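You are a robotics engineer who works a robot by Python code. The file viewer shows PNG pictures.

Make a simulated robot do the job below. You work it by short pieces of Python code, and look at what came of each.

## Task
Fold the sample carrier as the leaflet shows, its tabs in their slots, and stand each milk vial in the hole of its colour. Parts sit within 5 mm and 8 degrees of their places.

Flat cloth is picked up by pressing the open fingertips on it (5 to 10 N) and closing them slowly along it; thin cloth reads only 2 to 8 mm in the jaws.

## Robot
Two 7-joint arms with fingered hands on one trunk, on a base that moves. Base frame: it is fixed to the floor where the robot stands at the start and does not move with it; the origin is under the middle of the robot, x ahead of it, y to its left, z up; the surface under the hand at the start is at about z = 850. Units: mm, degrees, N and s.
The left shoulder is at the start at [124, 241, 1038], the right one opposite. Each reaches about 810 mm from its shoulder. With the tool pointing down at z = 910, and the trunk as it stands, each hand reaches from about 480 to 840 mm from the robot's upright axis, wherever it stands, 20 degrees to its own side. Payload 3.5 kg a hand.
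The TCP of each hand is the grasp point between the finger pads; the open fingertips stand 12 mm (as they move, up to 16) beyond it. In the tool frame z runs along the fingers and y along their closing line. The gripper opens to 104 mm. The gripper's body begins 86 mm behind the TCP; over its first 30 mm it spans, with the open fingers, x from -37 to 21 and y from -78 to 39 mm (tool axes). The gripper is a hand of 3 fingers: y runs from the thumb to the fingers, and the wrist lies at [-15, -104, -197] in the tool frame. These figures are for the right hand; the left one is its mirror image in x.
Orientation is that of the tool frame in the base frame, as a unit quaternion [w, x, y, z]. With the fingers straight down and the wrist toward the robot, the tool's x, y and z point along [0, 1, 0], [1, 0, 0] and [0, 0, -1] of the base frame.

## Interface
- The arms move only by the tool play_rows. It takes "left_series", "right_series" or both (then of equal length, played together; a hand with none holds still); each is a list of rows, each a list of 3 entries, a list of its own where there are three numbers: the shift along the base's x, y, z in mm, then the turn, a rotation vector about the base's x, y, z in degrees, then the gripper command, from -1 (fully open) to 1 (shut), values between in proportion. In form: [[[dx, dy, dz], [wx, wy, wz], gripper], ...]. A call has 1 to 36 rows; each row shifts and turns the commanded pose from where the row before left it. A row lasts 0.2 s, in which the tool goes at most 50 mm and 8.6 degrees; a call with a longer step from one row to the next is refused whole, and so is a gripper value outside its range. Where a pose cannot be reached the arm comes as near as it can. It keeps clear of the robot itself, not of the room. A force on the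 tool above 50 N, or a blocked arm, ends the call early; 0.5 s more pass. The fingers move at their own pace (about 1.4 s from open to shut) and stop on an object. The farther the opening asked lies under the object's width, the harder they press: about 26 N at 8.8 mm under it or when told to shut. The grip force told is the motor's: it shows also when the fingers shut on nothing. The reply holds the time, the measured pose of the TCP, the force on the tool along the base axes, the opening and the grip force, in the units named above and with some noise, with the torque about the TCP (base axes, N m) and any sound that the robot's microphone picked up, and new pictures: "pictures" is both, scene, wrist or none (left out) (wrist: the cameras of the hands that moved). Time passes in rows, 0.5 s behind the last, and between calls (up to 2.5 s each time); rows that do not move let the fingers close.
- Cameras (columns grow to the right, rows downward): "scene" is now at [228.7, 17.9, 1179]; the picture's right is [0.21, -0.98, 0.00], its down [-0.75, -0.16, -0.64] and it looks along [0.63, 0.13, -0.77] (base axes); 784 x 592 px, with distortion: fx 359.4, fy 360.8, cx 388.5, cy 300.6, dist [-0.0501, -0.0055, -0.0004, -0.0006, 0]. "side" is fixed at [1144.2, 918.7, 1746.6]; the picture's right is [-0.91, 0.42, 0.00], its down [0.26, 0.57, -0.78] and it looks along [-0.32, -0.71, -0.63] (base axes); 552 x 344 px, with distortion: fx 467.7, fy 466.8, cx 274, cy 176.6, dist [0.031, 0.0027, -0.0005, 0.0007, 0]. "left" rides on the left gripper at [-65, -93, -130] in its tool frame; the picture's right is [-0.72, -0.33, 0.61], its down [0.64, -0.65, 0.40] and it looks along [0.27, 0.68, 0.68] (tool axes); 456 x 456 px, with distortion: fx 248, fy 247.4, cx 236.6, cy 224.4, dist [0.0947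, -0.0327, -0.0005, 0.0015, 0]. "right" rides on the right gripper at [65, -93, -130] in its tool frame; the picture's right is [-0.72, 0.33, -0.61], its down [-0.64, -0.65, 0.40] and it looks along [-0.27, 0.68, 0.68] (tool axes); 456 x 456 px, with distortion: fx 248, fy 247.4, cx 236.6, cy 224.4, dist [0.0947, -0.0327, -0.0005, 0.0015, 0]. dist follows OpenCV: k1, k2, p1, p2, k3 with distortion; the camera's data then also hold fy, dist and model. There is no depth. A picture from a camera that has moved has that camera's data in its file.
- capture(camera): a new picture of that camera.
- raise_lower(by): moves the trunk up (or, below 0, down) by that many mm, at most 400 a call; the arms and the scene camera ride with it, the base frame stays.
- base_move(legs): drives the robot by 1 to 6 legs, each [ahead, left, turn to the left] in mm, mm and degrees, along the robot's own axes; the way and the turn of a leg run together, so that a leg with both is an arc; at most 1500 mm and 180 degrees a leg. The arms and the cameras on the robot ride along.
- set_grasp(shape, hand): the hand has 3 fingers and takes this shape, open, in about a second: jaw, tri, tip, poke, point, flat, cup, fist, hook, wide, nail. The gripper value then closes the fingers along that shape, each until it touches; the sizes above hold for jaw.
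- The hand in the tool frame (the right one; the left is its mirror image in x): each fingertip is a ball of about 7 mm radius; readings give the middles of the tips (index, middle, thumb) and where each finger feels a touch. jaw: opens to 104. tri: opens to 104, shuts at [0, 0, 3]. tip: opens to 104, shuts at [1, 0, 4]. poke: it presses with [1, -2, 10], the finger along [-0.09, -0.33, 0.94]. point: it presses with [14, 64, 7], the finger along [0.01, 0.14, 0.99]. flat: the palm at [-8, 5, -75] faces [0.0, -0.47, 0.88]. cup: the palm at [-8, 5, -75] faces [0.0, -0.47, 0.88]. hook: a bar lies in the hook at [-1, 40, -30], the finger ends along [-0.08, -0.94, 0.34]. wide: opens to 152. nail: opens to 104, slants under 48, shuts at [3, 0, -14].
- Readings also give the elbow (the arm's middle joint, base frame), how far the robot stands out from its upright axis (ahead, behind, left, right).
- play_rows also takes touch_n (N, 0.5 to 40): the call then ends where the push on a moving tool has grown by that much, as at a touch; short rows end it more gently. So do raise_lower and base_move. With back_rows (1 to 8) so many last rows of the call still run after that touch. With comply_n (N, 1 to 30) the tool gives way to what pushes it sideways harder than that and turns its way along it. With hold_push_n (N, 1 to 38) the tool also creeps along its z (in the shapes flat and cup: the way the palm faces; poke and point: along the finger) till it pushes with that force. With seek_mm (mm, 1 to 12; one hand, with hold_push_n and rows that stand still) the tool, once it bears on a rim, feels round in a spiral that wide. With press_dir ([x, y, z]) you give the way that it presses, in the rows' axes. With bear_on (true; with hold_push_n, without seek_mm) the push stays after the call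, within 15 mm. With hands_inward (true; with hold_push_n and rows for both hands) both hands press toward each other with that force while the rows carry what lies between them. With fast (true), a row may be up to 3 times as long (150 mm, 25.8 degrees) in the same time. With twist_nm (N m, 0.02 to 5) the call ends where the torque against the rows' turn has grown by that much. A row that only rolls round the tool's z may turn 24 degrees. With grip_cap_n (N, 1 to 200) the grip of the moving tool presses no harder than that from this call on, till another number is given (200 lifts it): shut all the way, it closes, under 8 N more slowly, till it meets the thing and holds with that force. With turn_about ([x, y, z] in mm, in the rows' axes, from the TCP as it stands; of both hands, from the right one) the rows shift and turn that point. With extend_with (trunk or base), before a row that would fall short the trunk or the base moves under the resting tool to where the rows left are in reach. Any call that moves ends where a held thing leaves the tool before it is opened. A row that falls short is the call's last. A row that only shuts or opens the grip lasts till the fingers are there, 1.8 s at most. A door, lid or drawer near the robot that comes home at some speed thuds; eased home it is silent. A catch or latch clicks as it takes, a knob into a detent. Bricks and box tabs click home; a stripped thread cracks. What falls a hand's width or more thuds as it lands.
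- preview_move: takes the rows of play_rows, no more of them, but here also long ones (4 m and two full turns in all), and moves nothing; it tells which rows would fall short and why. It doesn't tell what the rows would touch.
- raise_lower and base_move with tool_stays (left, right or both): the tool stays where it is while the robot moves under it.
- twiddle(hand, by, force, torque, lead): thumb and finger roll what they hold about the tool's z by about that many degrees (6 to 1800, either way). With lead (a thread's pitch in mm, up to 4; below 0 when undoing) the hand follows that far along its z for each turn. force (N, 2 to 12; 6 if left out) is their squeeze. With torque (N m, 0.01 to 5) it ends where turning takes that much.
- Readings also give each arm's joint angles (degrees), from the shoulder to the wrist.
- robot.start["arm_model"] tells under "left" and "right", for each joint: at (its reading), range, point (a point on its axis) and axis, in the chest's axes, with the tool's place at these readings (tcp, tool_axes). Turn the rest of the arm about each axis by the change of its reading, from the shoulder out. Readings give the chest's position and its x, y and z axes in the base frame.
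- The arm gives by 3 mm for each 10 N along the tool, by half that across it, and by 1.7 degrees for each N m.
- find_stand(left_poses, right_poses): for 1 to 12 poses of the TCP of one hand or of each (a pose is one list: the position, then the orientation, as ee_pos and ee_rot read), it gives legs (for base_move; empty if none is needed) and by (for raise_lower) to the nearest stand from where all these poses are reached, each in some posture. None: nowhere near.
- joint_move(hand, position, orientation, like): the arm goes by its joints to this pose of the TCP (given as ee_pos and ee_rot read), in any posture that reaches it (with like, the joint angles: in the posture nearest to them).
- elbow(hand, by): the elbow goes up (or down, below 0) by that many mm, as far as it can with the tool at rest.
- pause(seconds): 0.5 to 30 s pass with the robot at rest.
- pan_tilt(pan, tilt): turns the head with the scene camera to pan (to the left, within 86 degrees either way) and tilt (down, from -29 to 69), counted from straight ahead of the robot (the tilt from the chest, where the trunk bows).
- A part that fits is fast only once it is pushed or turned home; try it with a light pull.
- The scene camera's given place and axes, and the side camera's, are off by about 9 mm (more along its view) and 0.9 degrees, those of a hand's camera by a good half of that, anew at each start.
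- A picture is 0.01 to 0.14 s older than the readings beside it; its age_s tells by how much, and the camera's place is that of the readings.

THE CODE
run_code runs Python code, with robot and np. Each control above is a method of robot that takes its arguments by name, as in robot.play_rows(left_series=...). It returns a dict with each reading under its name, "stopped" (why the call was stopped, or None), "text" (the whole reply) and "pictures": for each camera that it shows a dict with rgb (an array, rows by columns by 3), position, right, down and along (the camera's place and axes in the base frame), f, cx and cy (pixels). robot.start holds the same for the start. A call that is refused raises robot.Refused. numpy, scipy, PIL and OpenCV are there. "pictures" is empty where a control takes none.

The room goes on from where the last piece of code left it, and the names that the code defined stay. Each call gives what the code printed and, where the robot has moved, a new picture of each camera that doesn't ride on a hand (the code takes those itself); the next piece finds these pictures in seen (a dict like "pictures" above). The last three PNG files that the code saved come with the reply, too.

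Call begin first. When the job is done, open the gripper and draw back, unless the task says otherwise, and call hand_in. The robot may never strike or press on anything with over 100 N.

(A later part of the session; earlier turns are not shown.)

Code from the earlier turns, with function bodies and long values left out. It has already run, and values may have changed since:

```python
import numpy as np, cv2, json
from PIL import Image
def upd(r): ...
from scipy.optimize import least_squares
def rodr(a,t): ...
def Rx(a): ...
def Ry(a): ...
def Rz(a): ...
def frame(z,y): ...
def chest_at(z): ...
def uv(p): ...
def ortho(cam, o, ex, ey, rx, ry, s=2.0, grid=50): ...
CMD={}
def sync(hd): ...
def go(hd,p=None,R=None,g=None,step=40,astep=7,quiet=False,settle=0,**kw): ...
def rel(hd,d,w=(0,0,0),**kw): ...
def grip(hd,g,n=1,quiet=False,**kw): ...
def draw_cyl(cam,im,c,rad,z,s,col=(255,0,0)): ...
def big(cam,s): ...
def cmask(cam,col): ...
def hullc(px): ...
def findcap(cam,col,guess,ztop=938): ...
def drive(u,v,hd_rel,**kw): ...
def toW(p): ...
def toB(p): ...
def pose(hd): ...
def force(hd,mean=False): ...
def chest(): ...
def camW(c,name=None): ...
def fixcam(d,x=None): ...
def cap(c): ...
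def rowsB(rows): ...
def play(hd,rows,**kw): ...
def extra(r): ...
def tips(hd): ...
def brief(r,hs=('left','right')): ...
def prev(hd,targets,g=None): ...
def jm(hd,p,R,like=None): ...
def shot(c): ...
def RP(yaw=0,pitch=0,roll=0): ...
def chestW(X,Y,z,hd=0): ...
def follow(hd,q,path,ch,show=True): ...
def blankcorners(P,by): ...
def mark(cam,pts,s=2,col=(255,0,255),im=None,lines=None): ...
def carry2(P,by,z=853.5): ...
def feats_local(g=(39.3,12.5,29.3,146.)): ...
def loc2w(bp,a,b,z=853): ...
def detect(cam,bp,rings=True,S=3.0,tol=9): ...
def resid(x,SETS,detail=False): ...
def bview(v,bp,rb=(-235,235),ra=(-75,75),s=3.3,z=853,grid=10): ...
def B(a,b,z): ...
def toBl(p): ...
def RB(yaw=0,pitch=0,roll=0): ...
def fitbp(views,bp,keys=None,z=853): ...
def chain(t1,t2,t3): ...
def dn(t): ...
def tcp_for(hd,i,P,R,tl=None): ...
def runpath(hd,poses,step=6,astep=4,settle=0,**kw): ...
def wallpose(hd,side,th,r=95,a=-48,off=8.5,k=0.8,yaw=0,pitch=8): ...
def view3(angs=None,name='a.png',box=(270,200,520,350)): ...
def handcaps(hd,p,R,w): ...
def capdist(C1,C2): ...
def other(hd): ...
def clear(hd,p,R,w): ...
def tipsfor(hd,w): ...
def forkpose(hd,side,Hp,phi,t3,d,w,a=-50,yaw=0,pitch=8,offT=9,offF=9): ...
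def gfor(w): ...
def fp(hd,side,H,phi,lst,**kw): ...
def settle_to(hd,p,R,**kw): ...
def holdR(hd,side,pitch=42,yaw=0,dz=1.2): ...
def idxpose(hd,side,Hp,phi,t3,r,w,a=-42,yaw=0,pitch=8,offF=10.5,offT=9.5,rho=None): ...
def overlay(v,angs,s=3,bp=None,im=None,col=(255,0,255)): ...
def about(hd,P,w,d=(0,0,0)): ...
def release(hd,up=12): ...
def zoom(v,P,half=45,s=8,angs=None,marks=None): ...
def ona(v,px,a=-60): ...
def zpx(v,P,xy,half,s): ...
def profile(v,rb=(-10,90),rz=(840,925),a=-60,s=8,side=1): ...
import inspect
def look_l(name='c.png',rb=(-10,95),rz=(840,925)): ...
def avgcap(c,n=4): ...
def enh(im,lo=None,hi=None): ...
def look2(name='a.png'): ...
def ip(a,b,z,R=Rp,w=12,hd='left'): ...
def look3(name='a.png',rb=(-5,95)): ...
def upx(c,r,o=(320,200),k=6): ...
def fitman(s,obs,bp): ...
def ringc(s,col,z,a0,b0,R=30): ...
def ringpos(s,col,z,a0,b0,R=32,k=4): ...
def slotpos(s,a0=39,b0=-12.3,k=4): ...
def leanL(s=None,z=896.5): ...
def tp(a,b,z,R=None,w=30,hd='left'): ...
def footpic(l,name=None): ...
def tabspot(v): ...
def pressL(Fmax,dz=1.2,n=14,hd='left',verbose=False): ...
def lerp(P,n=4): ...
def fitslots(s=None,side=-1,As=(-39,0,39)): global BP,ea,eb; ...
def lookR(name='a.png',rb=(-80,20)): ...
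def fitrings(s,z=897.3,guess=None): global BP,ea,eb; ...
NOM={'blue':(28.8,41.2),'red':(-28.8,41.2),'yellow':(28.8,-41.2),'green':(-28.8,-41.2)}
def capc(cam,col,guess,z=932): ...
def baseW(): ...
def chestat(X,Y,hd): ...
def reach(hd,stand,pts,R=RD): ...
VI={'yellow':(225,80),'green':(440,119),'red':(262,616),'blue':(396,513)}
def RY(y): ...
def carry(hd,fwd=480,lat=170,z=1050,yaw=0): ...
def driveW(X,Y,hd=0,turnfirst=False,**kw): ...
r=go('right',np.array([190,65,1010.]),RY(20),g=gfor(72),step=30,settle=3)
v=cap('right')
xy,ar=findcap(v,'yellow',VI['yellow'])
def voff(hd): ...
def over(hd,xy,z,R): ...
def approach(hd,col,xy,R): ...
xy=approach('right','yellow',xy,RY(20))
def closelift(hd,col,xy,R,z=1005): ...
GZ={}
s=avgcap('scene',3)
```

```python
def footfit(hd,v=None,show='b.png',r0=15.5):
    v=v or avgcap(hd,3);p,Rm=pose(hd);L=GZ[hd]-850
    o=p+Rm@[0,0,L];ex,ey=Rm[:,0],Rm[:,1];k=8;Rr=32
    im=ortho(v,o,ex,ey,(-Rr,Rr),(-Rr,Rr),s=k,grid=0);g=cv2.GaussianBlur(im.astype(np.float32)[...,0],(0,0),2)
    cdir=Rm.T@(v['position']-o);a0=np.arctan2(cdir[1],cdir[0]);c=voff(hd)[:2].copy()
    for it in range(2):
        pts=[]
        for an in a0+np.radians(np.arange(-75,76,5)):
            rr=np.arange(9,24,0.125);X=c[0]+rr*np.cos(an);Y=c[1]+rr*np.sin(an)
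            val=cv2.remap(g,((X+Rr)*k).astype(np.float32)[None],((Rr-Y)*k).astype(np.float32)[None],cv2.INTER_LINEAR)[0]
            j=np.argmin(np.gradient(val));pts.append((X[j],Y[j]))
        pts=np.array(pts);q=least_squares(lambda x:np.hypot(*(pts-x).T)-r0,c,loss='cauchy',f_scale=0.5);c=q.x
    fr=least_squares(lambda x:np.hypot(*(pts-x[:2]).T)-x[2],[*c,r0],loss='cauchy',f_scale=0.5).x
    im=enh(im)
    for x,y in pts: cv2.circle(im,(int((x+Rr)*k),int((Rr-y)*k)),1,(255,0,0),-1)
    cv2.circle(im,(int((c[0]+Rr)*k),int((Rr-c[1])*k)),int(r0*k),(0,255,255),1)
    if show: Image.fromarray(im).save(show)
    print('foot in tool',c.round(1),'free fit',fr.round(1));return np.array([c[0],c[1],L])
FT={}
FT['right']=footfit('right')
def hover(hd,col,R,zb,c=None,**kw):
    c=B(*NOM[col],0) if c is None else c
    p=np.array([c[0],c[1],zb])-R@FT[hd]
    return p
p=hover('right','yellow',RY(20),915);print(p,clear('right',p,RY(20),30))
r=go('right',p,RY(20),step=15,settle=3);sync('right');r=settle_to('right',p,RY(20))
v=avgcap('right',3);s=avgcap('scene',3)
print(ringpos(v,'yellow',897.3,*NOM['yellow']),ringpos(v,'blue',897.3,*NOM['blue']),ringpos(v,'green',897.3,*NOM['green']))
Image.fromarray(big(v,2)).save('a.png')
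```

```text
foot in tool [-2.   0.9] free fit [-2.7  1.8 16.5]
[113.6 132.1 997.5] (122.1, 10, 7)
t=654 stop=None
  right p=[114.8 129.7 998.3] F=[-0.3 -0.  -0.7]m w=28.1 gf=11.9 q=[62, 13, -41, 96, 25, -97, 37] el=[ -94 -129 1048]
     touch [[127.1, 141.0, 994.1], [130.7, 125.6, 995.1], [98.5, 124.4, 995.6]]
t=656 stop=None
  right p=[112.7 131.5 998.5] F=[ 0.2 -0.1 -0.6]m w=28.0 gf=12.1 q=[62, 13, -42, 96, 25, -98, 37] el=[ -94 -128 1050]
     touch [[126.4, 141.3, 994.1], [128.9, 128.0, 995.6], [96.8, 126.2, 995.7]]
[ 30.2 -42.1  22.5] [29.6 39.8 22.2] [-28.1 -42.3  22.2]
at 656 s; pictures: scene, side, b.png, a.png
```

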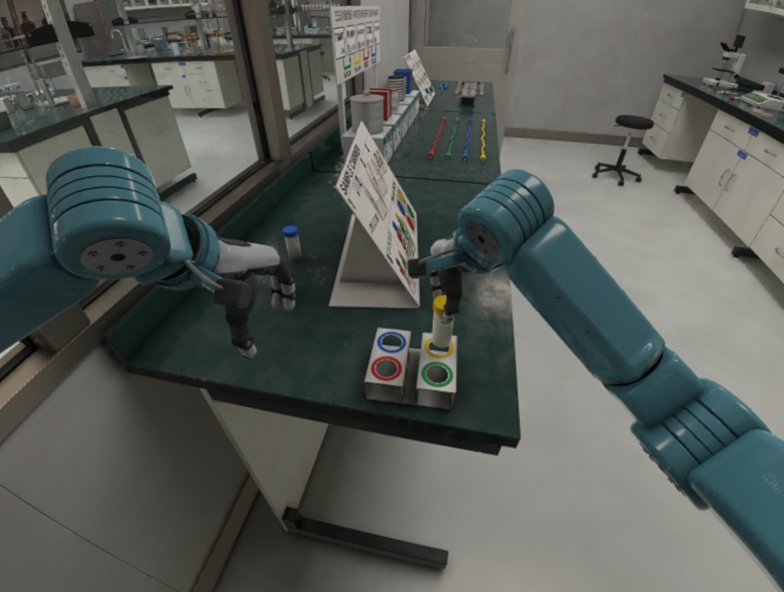

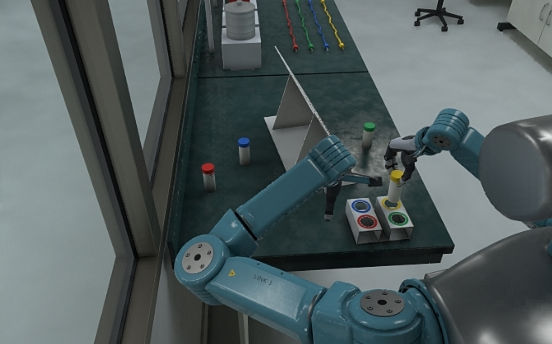

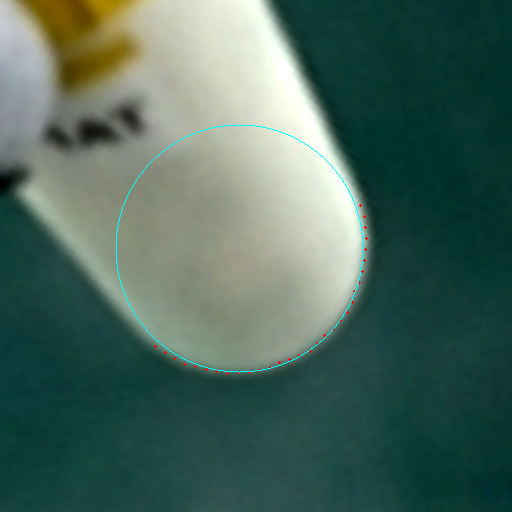

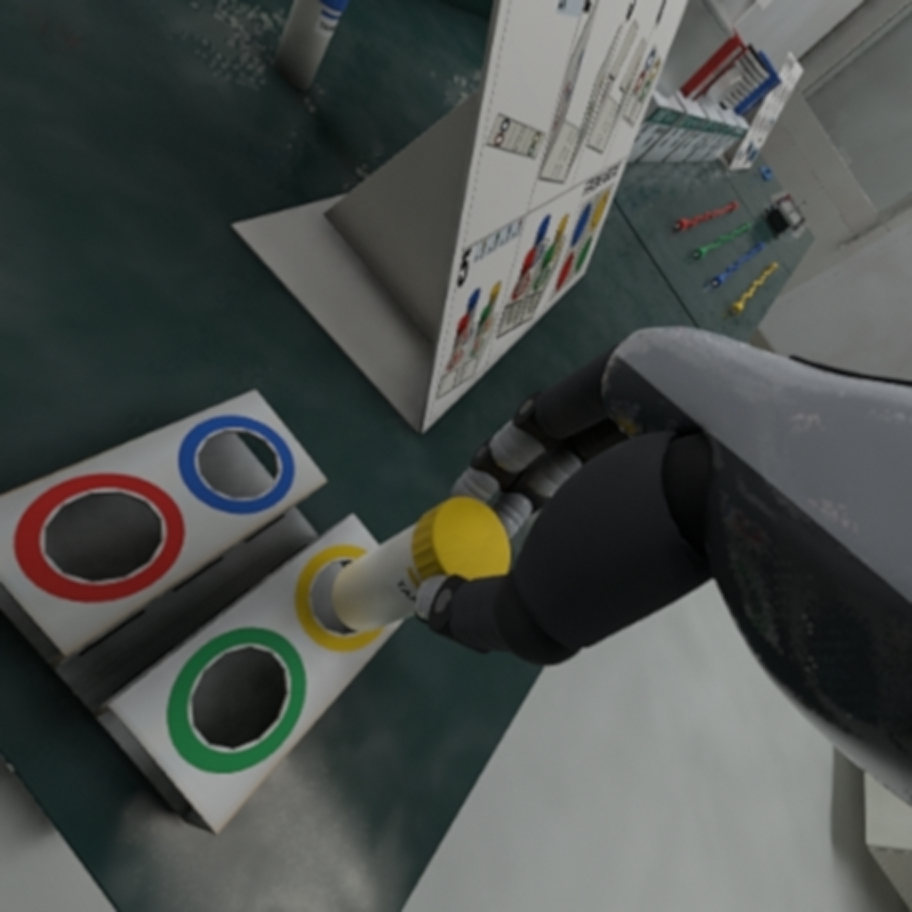

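```python
ZT=897.3
def ringerr(hd,col,show=None):
    vs=[robot.capture(camera=hd) for _ in range(3)]
    cams=[camW(x['pictures'][hd],hd) for x in vs];v=dict(cams[0]);v['rgb']=np.mean([c['rgb'].astype(float) for c in cams],0).round().astype(np.uint8)
    # tool pose that belongs to this camera pose
    p_c,R_c=v['raw'];m=1 if hd=='right' else -1
    Rt=R_c@CAMT[hd][1].T;pt=p_c-Rt@CAMT[hd][0]
    foot=pt+Rt@FT[hd]
    rp=ringpos(v,col,ZT,*NOM[col]);c=B(rp[0],rp[1],ZT)
    err=c-foot;print('ring',rp.round(1),'foot z %.1f'%foot[2],'err',err[:2].round(1))
    if show:
        k=8;Rr=32;im=enh(ortho(v,c,[0,-1,0],[1,0,0],(-Rr,Rr),(-Rr,Rr),s=k,grid=0))
        cv2.circle(im,(Rr*k,Rr*k),int(17.5*k),(255,0,255),1)
        f=v['position']+(foot-v['position'])*(ZT-v['position'][2])/(foot[2]-v['position'][2])-c
        cv2.circle(im,(int((Rr-f[1])*k),int((Rr-f[0])*k)),int(16*k),(0,255,255),1)
        s=avgcap('scene',2);im2=enh(ortho(s,c,[0,-1,0],[1,0,0],(-Rr,Rr),(-Rr,Rr),s=k,grid=0))
        Image.fromarray(np.hstack([im,im2])).save(show)
    return np.r_[err[:2],0],foot[2]
def camtool(hd):
    m=1 if hd=='right' else -1
    Rc=np.array([[-0.72,0.33*m,-0.61*m],[-0.64*m,-0.65,0.40],[-0.27*m,0.68,0.68]]).T
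    v=cap(hd);p,Rm=pose(hd);pc,R_c=v['raw']
    return Rm.T@(pc-p),Rm.T@R_c,Rc
CAMT={}
for hd in('right','left'):
    a,b,c=camtool(hd);print(hd,a.round(2),np.abs(b-c).max().round(3));CAMT[hd]=(a,b)
print(robot.capture(camera='right').keys())
```

```text
right [  63.5  -93.5 -128.9] 0.006
left [ -64.4  -94.2 -131.1] 0.006
dict_keys(['stopped', 'text', 'taken', 'pictures'])
at 656 s; pictures: none, as the robot has not moved
```

```python
for hd,m in(('right',1),('left',-1)): CAMT[hd]=(np.array([65.*m,-93,-130]),CAMT[hd][1])
r=rel('right',[0,0,-13],step=4,settle=3,touch_n=2)
e,z=ringerr('right','yellow','a.png')
```

```text
t=658 stop=None
  right p=[113.3 131.5 984.7] F=[ 0.  -0.  -0.4]m w=27.6 gf=11.9 q=[60, 13, -42, 96, 24, -96, 37] el=[-100 -130 1039]
     touch [[126.0, 141.3, 981.6], [129.9, 127.8, 982.5], [97.2, 125.8, 982.0]]
ring [ 28.7 -41.6  22.4] foot z 901.8 err [1.4 1.7]
at 658 s; pictures: scene, side, a.png
```

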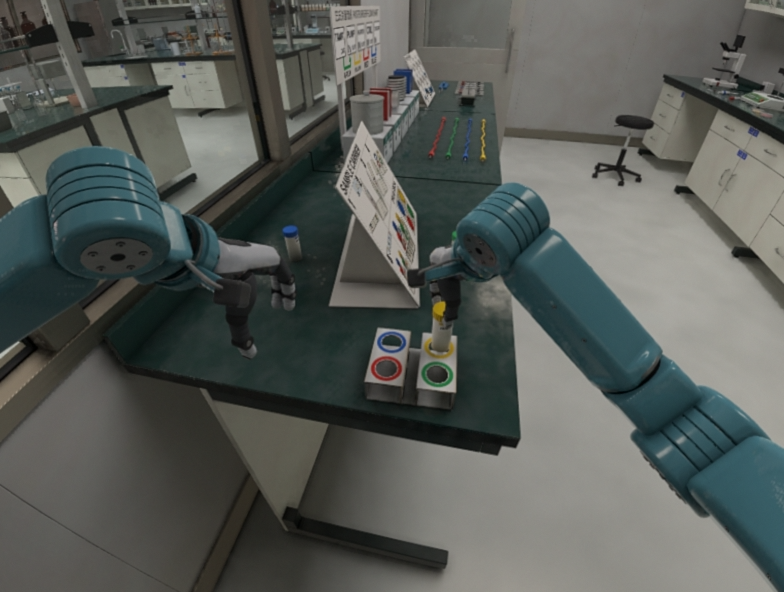

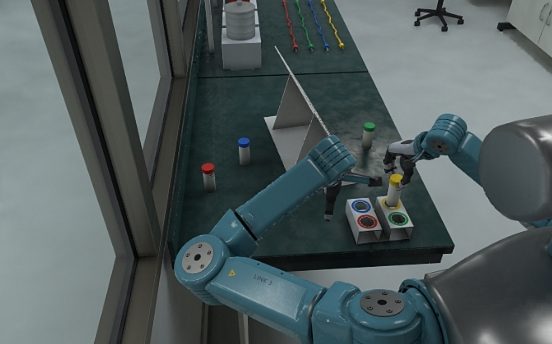

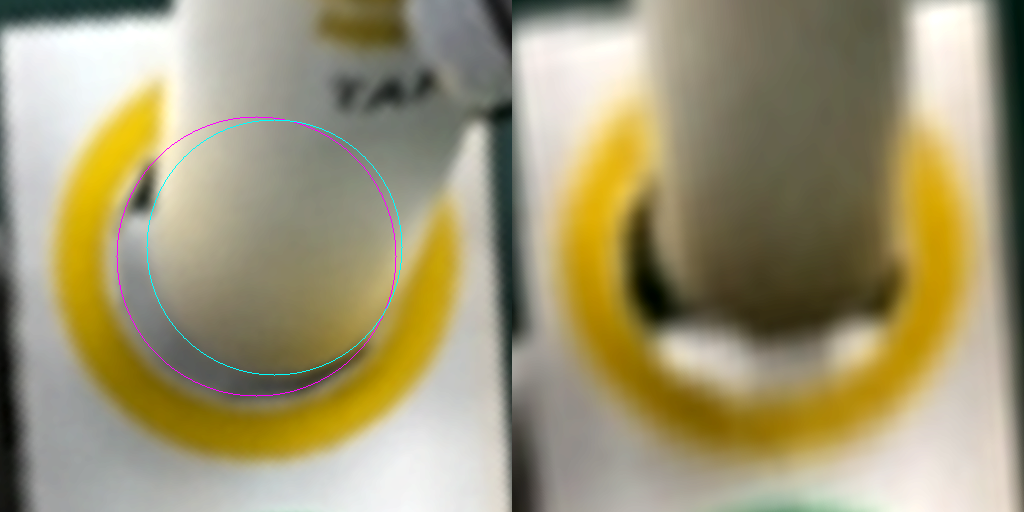

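```python
r=rel('right',[1.1,1.6,0],step=0.7,settle=3,quiet=True)
e,z=ringerr('right','yellow')
r=rel('right',[0,0,-12],step=2,settle=2,touch_n=2)
e,z=ringerr('right','yellow','b.png')
if not r['stopped'] and z<893:
    r=rel('right',[0,0,853-z+5],step=4,touch_n=2.5,quiet=True)
    if not r['stopped']: r=rel('right',[0,0,-10],step=1.2,touch_n=2)
    r=grip('right',1,n=3)
    e,z=ringerr('right','yellow','a.png')
```

```text
ring [ 29.1 -40.7  22.3] foot z 901.4 err [0.3 0.6]
t=661 stop=None
  right p=[115.2 133.1 973.2] F=[ 0.2 -0.  -1. ]m w=28.2 gf=11.9 q=[59, 13, -43, 95, 23, -94, 37] el=[ -99 -129 1040]
     touch [[128.5, 142.9, 969.8], [130.9, 129.6, 968.8], [99.3, 127.4, 969.7]]
ring [ 31.1 -42.5  23. ] foot z 891.5 err [ 1.2 -0.4]
t=665 stop=stopped in row 6 (right hand): the force on the tool changed by as much as was asked; the commanded pose now lies on the row's line, as far along as the tool got
  right p=[115.1 132.6 934.6] F=[ 0.  -0.1 -0.7] w=27.5 gf=11.7 q=[55, 14, -44, 94, 21, -89, 37] el=[-111 -136 1023]
     touch [[128.9, 142.3, 931.6], [131.7, 128.5, 930.1], [99.4, 127.9, 931.0]]
t=665 stop=None
  right p=[115.1 132.6 934.5] F=[-0.  -0.   0.5]m w=27.5 gf=11.4 q=[55, 14, -44, 94, 21, -89, 37] el=[-111 -136 1023]
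     touch [[128.7, 142.1, 931.6], [131.5, 129.3, 930.4], [99.0, 127.6, 931.5]]
ring [ 31.6 -43.3  23.1] foot z 853.2 err [ 0.7 -1.3]
at 665 s; pictures: scene, side, b.png, a.png
```

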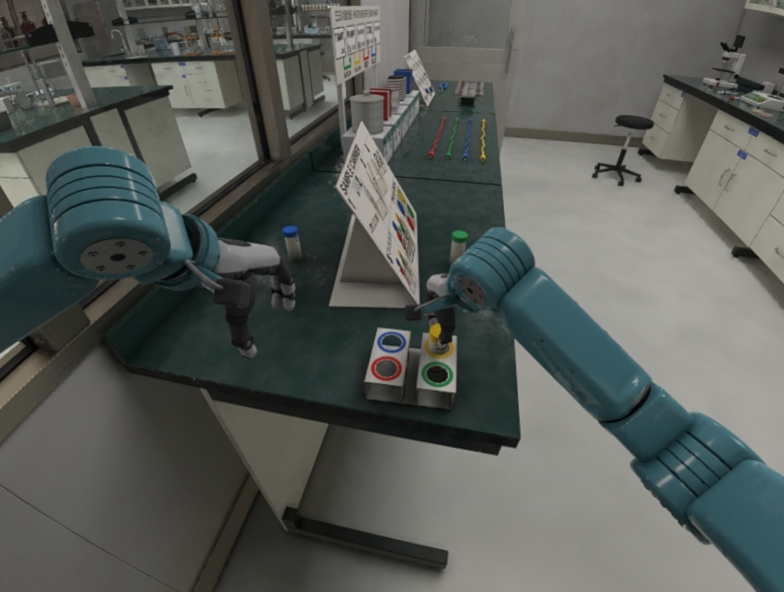

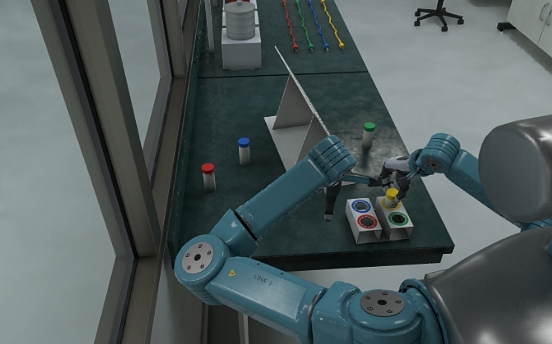

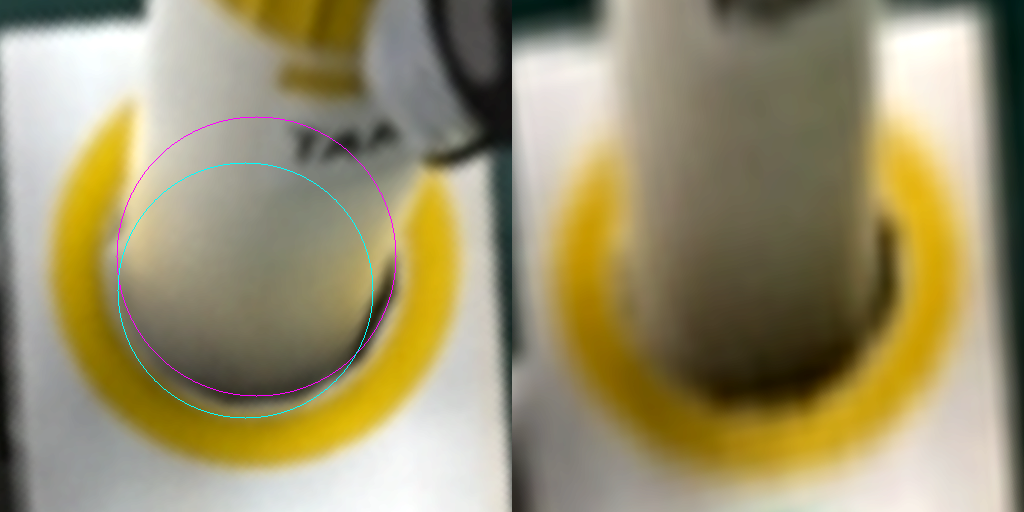

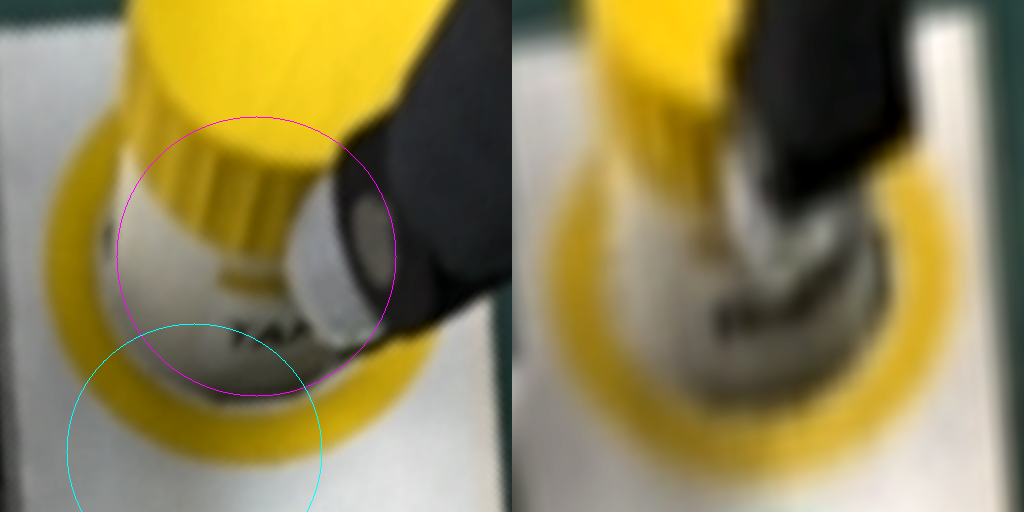

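```python
def letgo(hd,wd=50):
    r=grip(hd,gfor(wd),n=4)
    r=rel(hd,[0,0,30],step=5,quiet=True)
    r=rel(hd,[0,0,45],step=15,settle=2)
letgo('right')
v=cap('right');Image.fromarray(big(v,2)).save('a.png')
s=avgcap('scene',2)
Image.fromarray(enh(cv2.resize(s['rgb'][300:420,340:480],None,fx=6,fy=6,interpolation=cv2.INTER_CUBIC),10,200)).save('b.png')
```

```text
t=667 stop=None
  right p=[115.2 132.6 934.4] F=[-0.1  0.1  0.5]m w=48.8 gf=0.1 q=[55, 14, -44, 94, 21, -89, 37] el=[-111 -136 1023]
t=670 stop=None
  right p=[ 114.6  134.1 1010. ] F=[-0.2  0.2 -0.4]m w=48.8 gf=0.1 q=[63, 12, -40, 96, 25, -99, 36] el=[ -91 -121 1053]
at 670 s; pictures: scene, side, a.png, b.png
```

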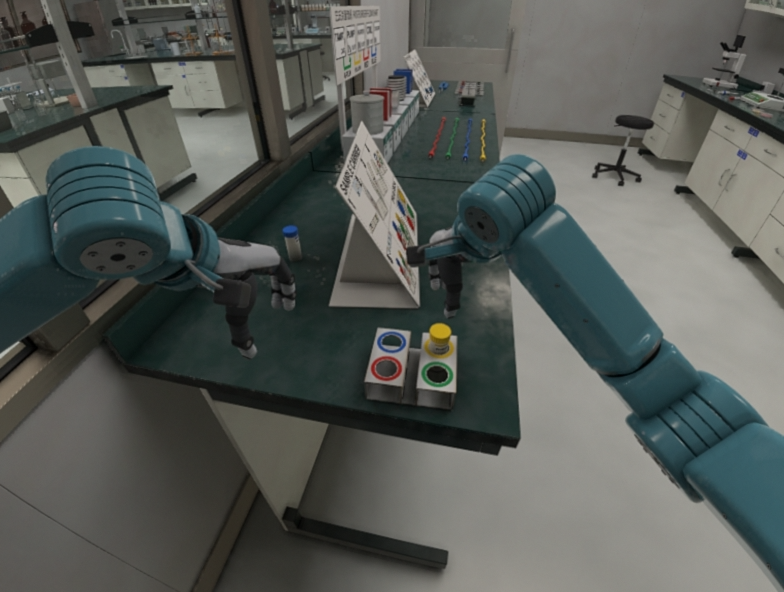

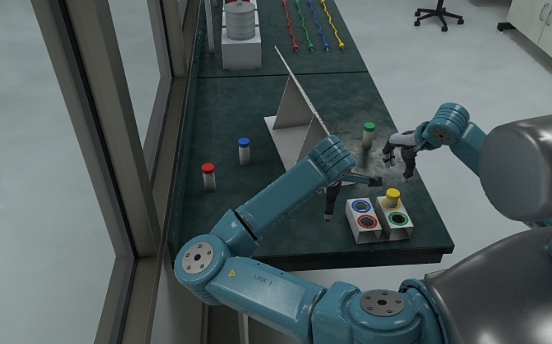

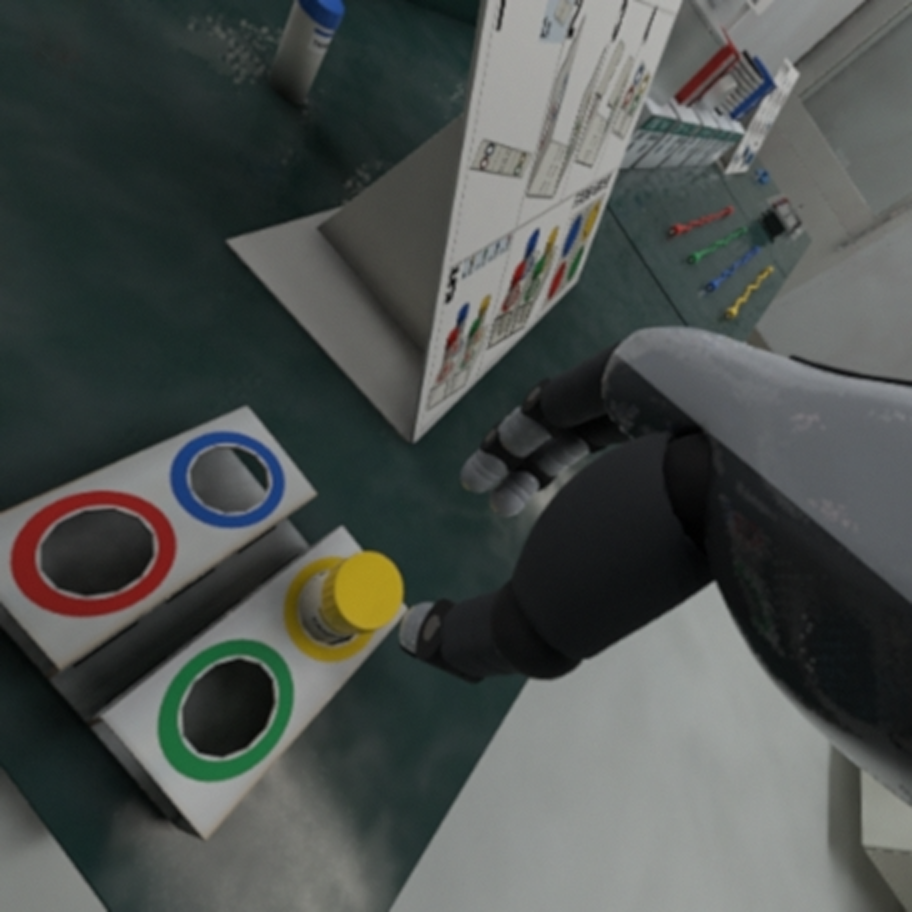

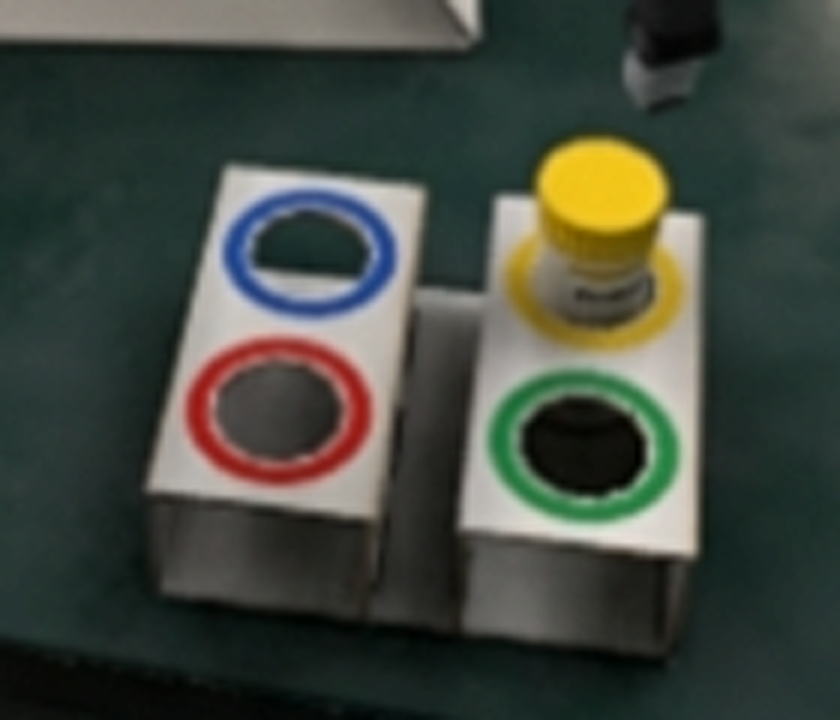

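```python
p,R=carry('right',520,250,1045,0)
r=go('right',p,R,g=gfor(72),step=30)
r=driveW(-400,20,30);assert not r['stopped']
r=driveW(-300,15,30);brief(r);assert not r['stopped']
r=go('right',np.array([405,95,1010.]),RY(25),step=30,settle=3)
v=cap('right');s=cap('scene')
xy,ar=findcap(v,'green',VI['green']);print(xy,ar)
Image.fromarray(big(v,2)).save('a.png')
```

```text
t=672 stop=None
  right p=[  92.8  -49.5 1045.3] F=[-0.4  0.1  0.2] w=72.7 gf=0.0 q=[58, 40, -28, 117, 43, -104, 39] el=[-120 -270 1070]
base [-404.1   16.3   30.1] None
base [-298.6   21.9   29.9] None
t=676 stop=None
  left p=[  40.9  388.8 1050.7] F=[-0.1  0.1  0.4] w=69.2 gf=0.1 q=[77, 44, -56, 125, 56, -93, 53] el=[-264  538 1137]
  right p=[ 278.5   60.  1045.5] F=[0.1 0.  0.4] w=72.7 gf=0.1 q=[58, 40, -28, 116, 43, -104, 39] el=[ 145 -218 1068]
t=678 stop=None
  right p=[ 405.3   95.9 1010.5] F=[ 0.1  0.  -0.3]m w=72.7 gf=0.1 q=[66, 31, -34, 81, 35, -87, 27] el=[ 156 -160 1084]
[438.7 120.4] 0.9177403941931481
at 678 s; pictures: scene, side, a.png
```

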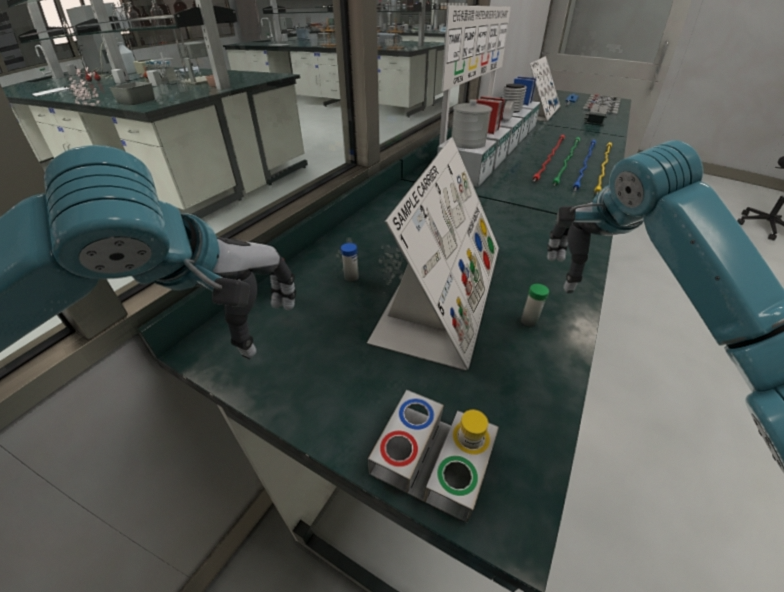

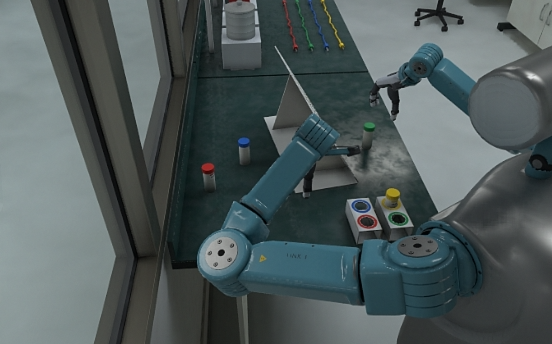

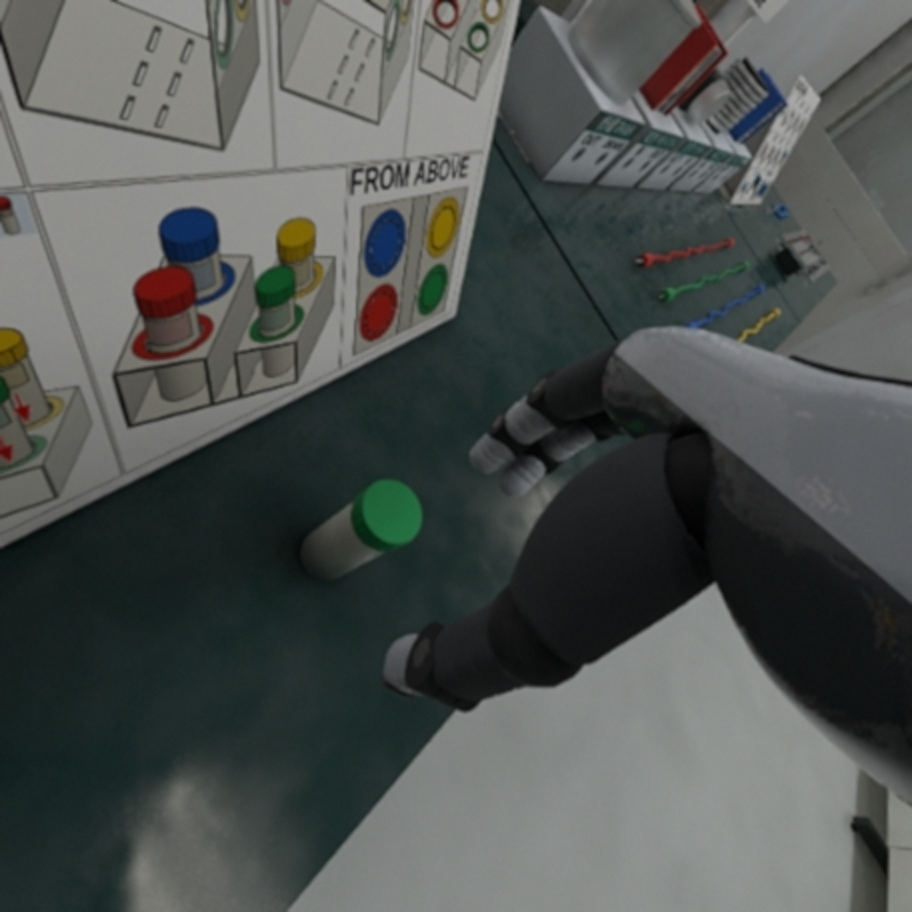

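```python
xy=approach('right','green',xy,RY(25))
```

```text
975 [438.2 124.3 974.6] [439.  120.5] 0.96
955 [440.9 122.9 955.8] [437.7 120.6] 0.95
t=682 stop=None
  right p=[436.6 124.1 932.1] F=[ 0.2 -0.3  0.3]m w=72.7 gf=0.0 q=[65, 24, -36, 62, 30, -72, 23] el=[ 148 -122 1071]
cap [436.1 121.1] 0.83 in tool [-2.5 -1.7  0. ]
at 682 s; pictures: scene, side, a.png
```

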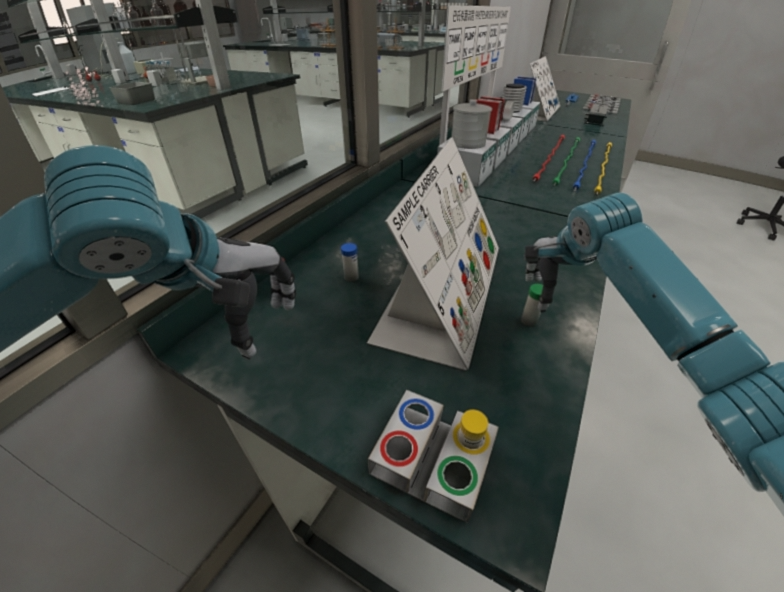

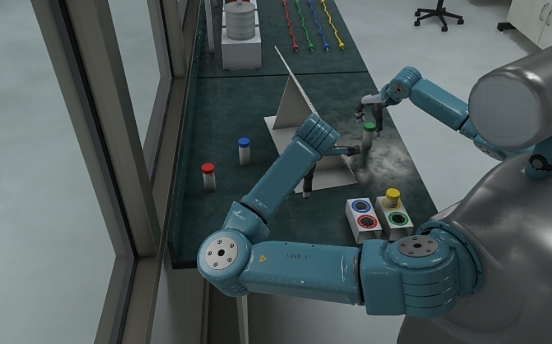

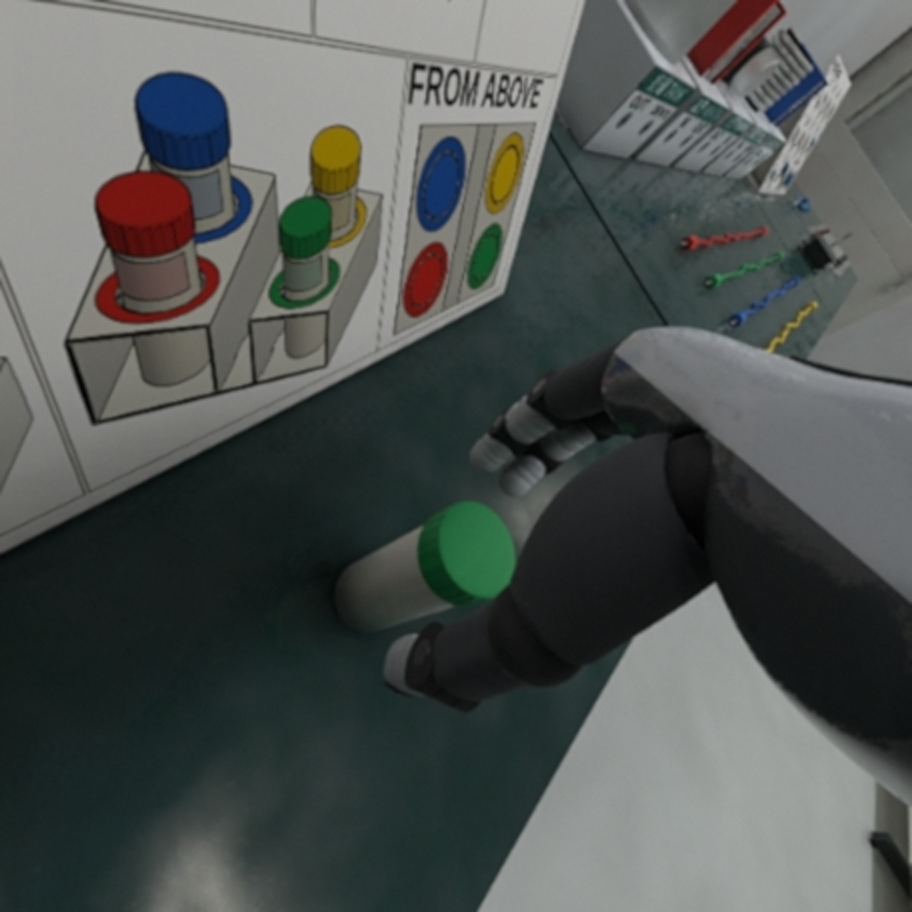

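```python
def toolfromcam(hd,v):
    p_c,R_c=v['raw'];Rt=R_c@CAMT[hd][1].T;return p_c-Rt@CAMT[hd][0],Rt
def avg1(hd,n=3):
    cams=[cap(hd) for _ in range(n)];v=dict(cams[0]);v['rgb']=np.mean([c['rgb'].astype(float) for c in cams],0).round().astype(np.uint8);return v
_src=inspect.getsource(footfit).replace("v=v or avgcap(hd,3);p,Rm=pose(hd)","v=v or avg1(hd,3);p,Rm=toolfromcam(hd,v)").replace("r0=15.5","r0=16.0")
exec(_src)
ok=closelift('right','green',(436.8,120.8),RY(25),z=1010)
if ok: FT['right']=footfit('right')
```

```text
t=686 stop=None
  right p=[435.8 125.2 930.9] F=[ 0.1 -0.1 -0.2]m w=26.6 gf=8.2 q=[65, 24, -36, 63, 30, -72, 23] el=[ 153 -124 1071]
     touch [[445.1, 136.1, 927.4], [452.8, 123.7, 926.6], [420.7, 117.3, 927.6]]
tips z [927.2 926.5 928. ]
t=689 stop=None
  right p=[ 436.4  125.6 1009.8] F=[-0.2  0.1 -0.6]m w=24.0 gf=12.0 q=[73, 24, -35, 65, 32, -81, 22] el=[ 165 -115 1106]
     touch [[447.9, 135.1, 1005.7], [454.0, 123.1, 1005.1], [420.7, 118.7, 1007.2]]
foot in tool [-2.5  0.6] free fit [-2.8  1.1 16.5]
at 689 s; pictures: scene, side, a.png, b.png
```

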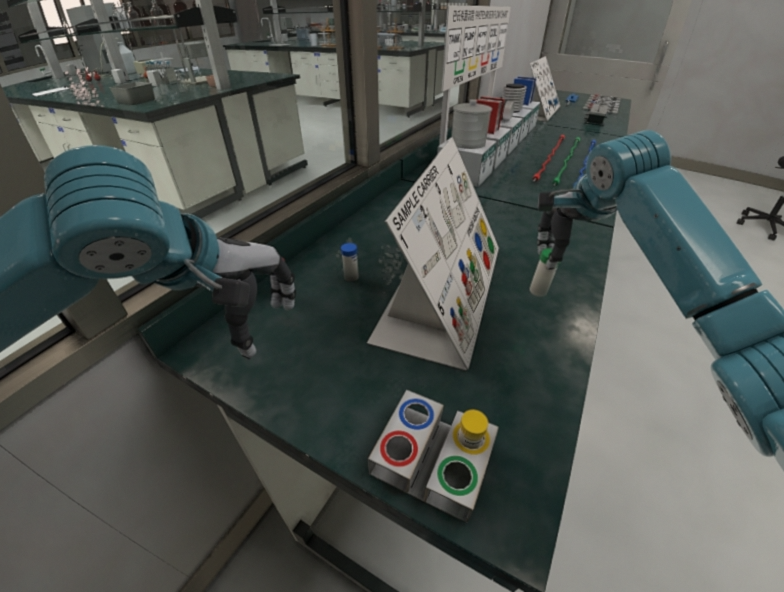

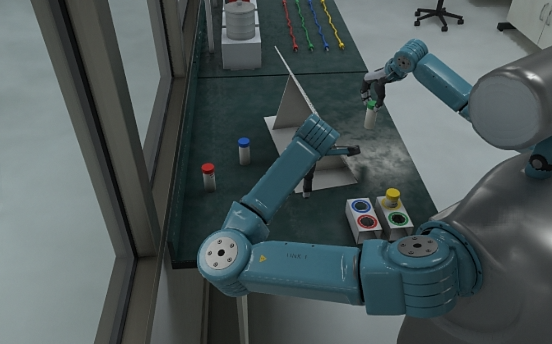

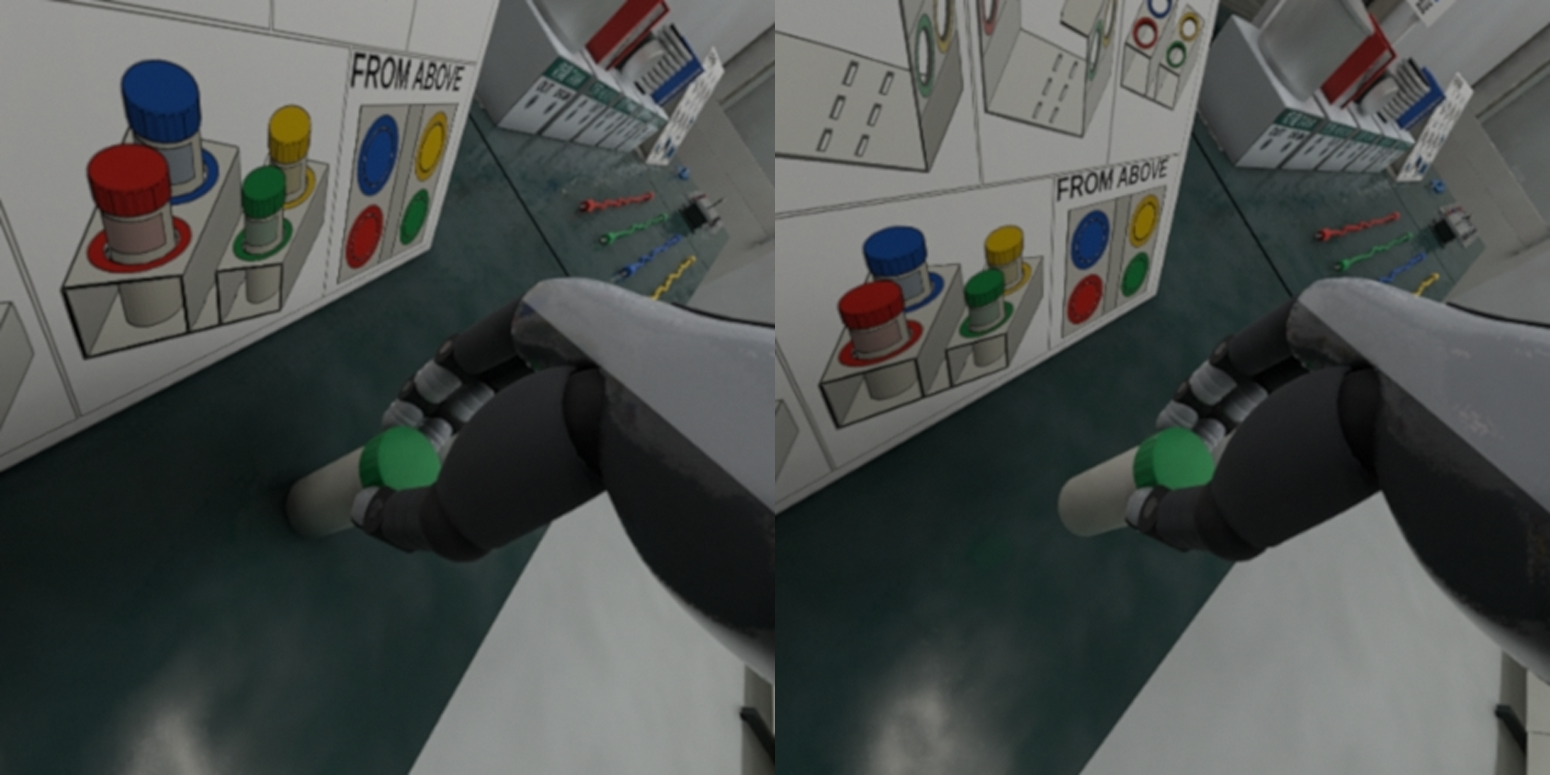

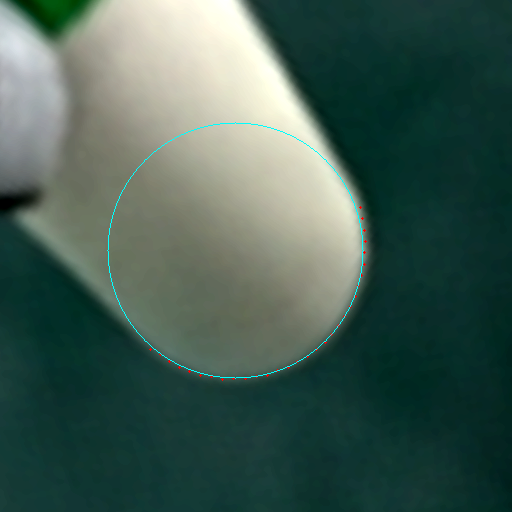

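```python
p,R=carry('right',530,250,1060,10)
r=go('right',p,R,step=20)
r=driveW(-440,25,30);assert not r['stopped']
r=driveW(-490,60,12,turnfirst=True);assert not r['stopped'];brief(r)
s=avgcap('scene',3)
g0=ringpos(s,'green',ZT,*NOM['green']);b0=ringpos(s,'blue',ZT,*NOM['blue']);r0_=ringpos(s,'red',ZT,*NOM['red']);print(g0,b0,r0_)
Rg=RY(40)
FT['right']=footfit('right')
c=B(g0[0],g0[1],0)
p=hover('right','green',Rg,975,c);print(p,clear('right',p,Rg,30))
prev('right',[(p,Rg),(p+[0,0,-125],Rg)])
```

```text
t=691 stop=None
  right p=[ 285.    71.1 1059.1] F=[-0.5 -0.4 -1. ] w=24.0 gf=11.8 q=[60, 40, -27, 113, 48, -101, 29] el=[ 149 -212 1076]
     touch [[293.1, 83.6, 1055.1], [302.1, 71.7, 1054.0], [272.5, 60.2, 1056.3]]
base [-440.6   23.8   30. ] None
base [-492.1   55.8   11.9] None
t=695 stop=None
  left p=[ -53.1  308.4 1050.2] F=[-0.1  1.2  0.4] w=69.2 gf=0.1 q=[77, 44, -56, 125, 56, -93, 53] el=[-297  543 1137]
  right p=[  79.8  -70.  1059.3] F=[-0.3 -0.  -0.4] w=23.3 gf=11.8 q=[60, 40, -27, 113, 49, -101, 29] el=[-136 -294 1077]
     touch [[91.6, -60.0, 1055.7], [97.3, -73.9, 1055.5], [64.3, -76.5, 1056.2]]
[-29.  -40.8  22.1] [29.1 41.2 22.1] [-29.2  41.3  22.2]
foot in tool [ 3.4 -4.2] free fit [ 3.2 -4.  16.3]
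[  62.9  127.2 1055.9] (108.2, 10, 10)
every row is in reach
at 695 s; pictures: scene, side, b.png
```

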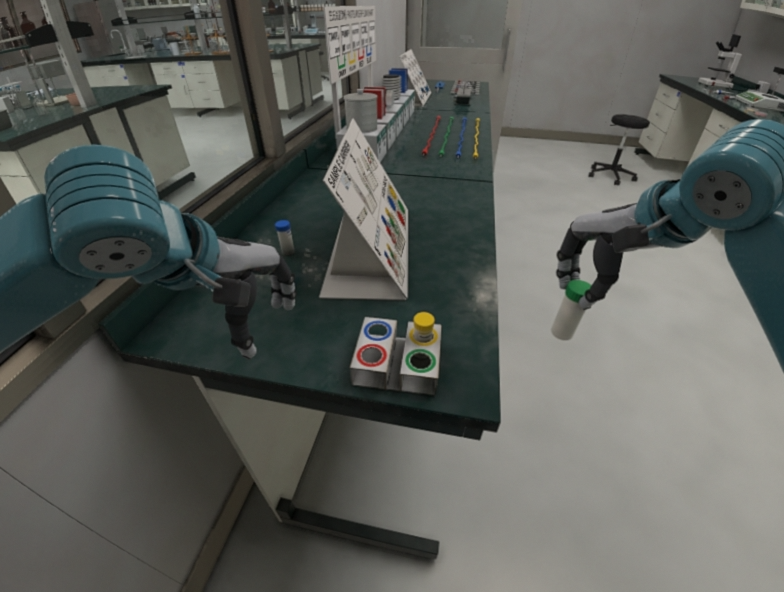

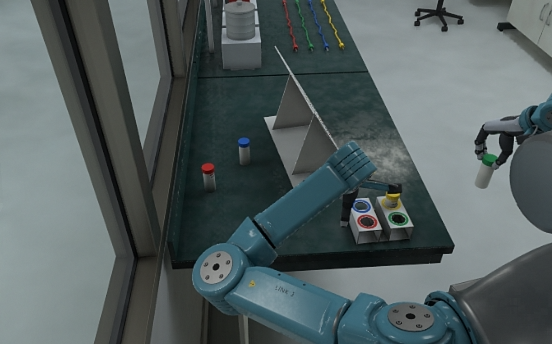

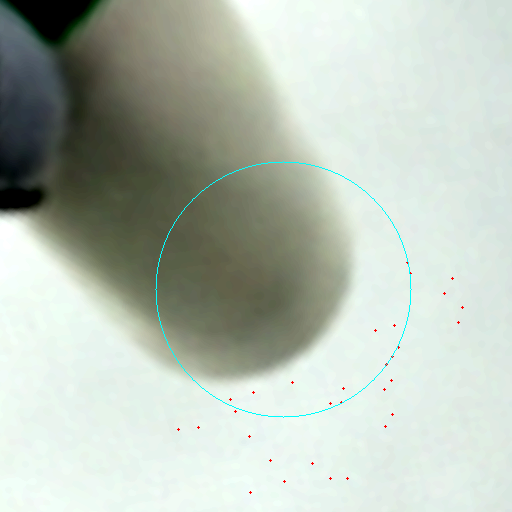

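```python
r=go('right',np.array([50,25,1010.]),Rg,step=20,settle=3)
FT['right']=footfit('right')
v=cap('right');Image.fromarray(big(v,2)).save('a.png')
```

```text
t=697 stop=None
  right p=[  51.1   24.4 1010.3] F=[-0.1  0.3 -0.7]m w=23.3 gf=11.6 q=[57, 31, -35, 112, 48, -94, 21] el=[-131 -256 1047]
     touch [[58.3, 37.7, 1006.8], [69.2, 26.6, 1006.3], [38.4, 13.6, 1007.6]]
foot in tool [-3.8  0.2] free fit [-4.   0.6 16.4]
at 697 s; pictures: scene, side, b.png, a.png
```

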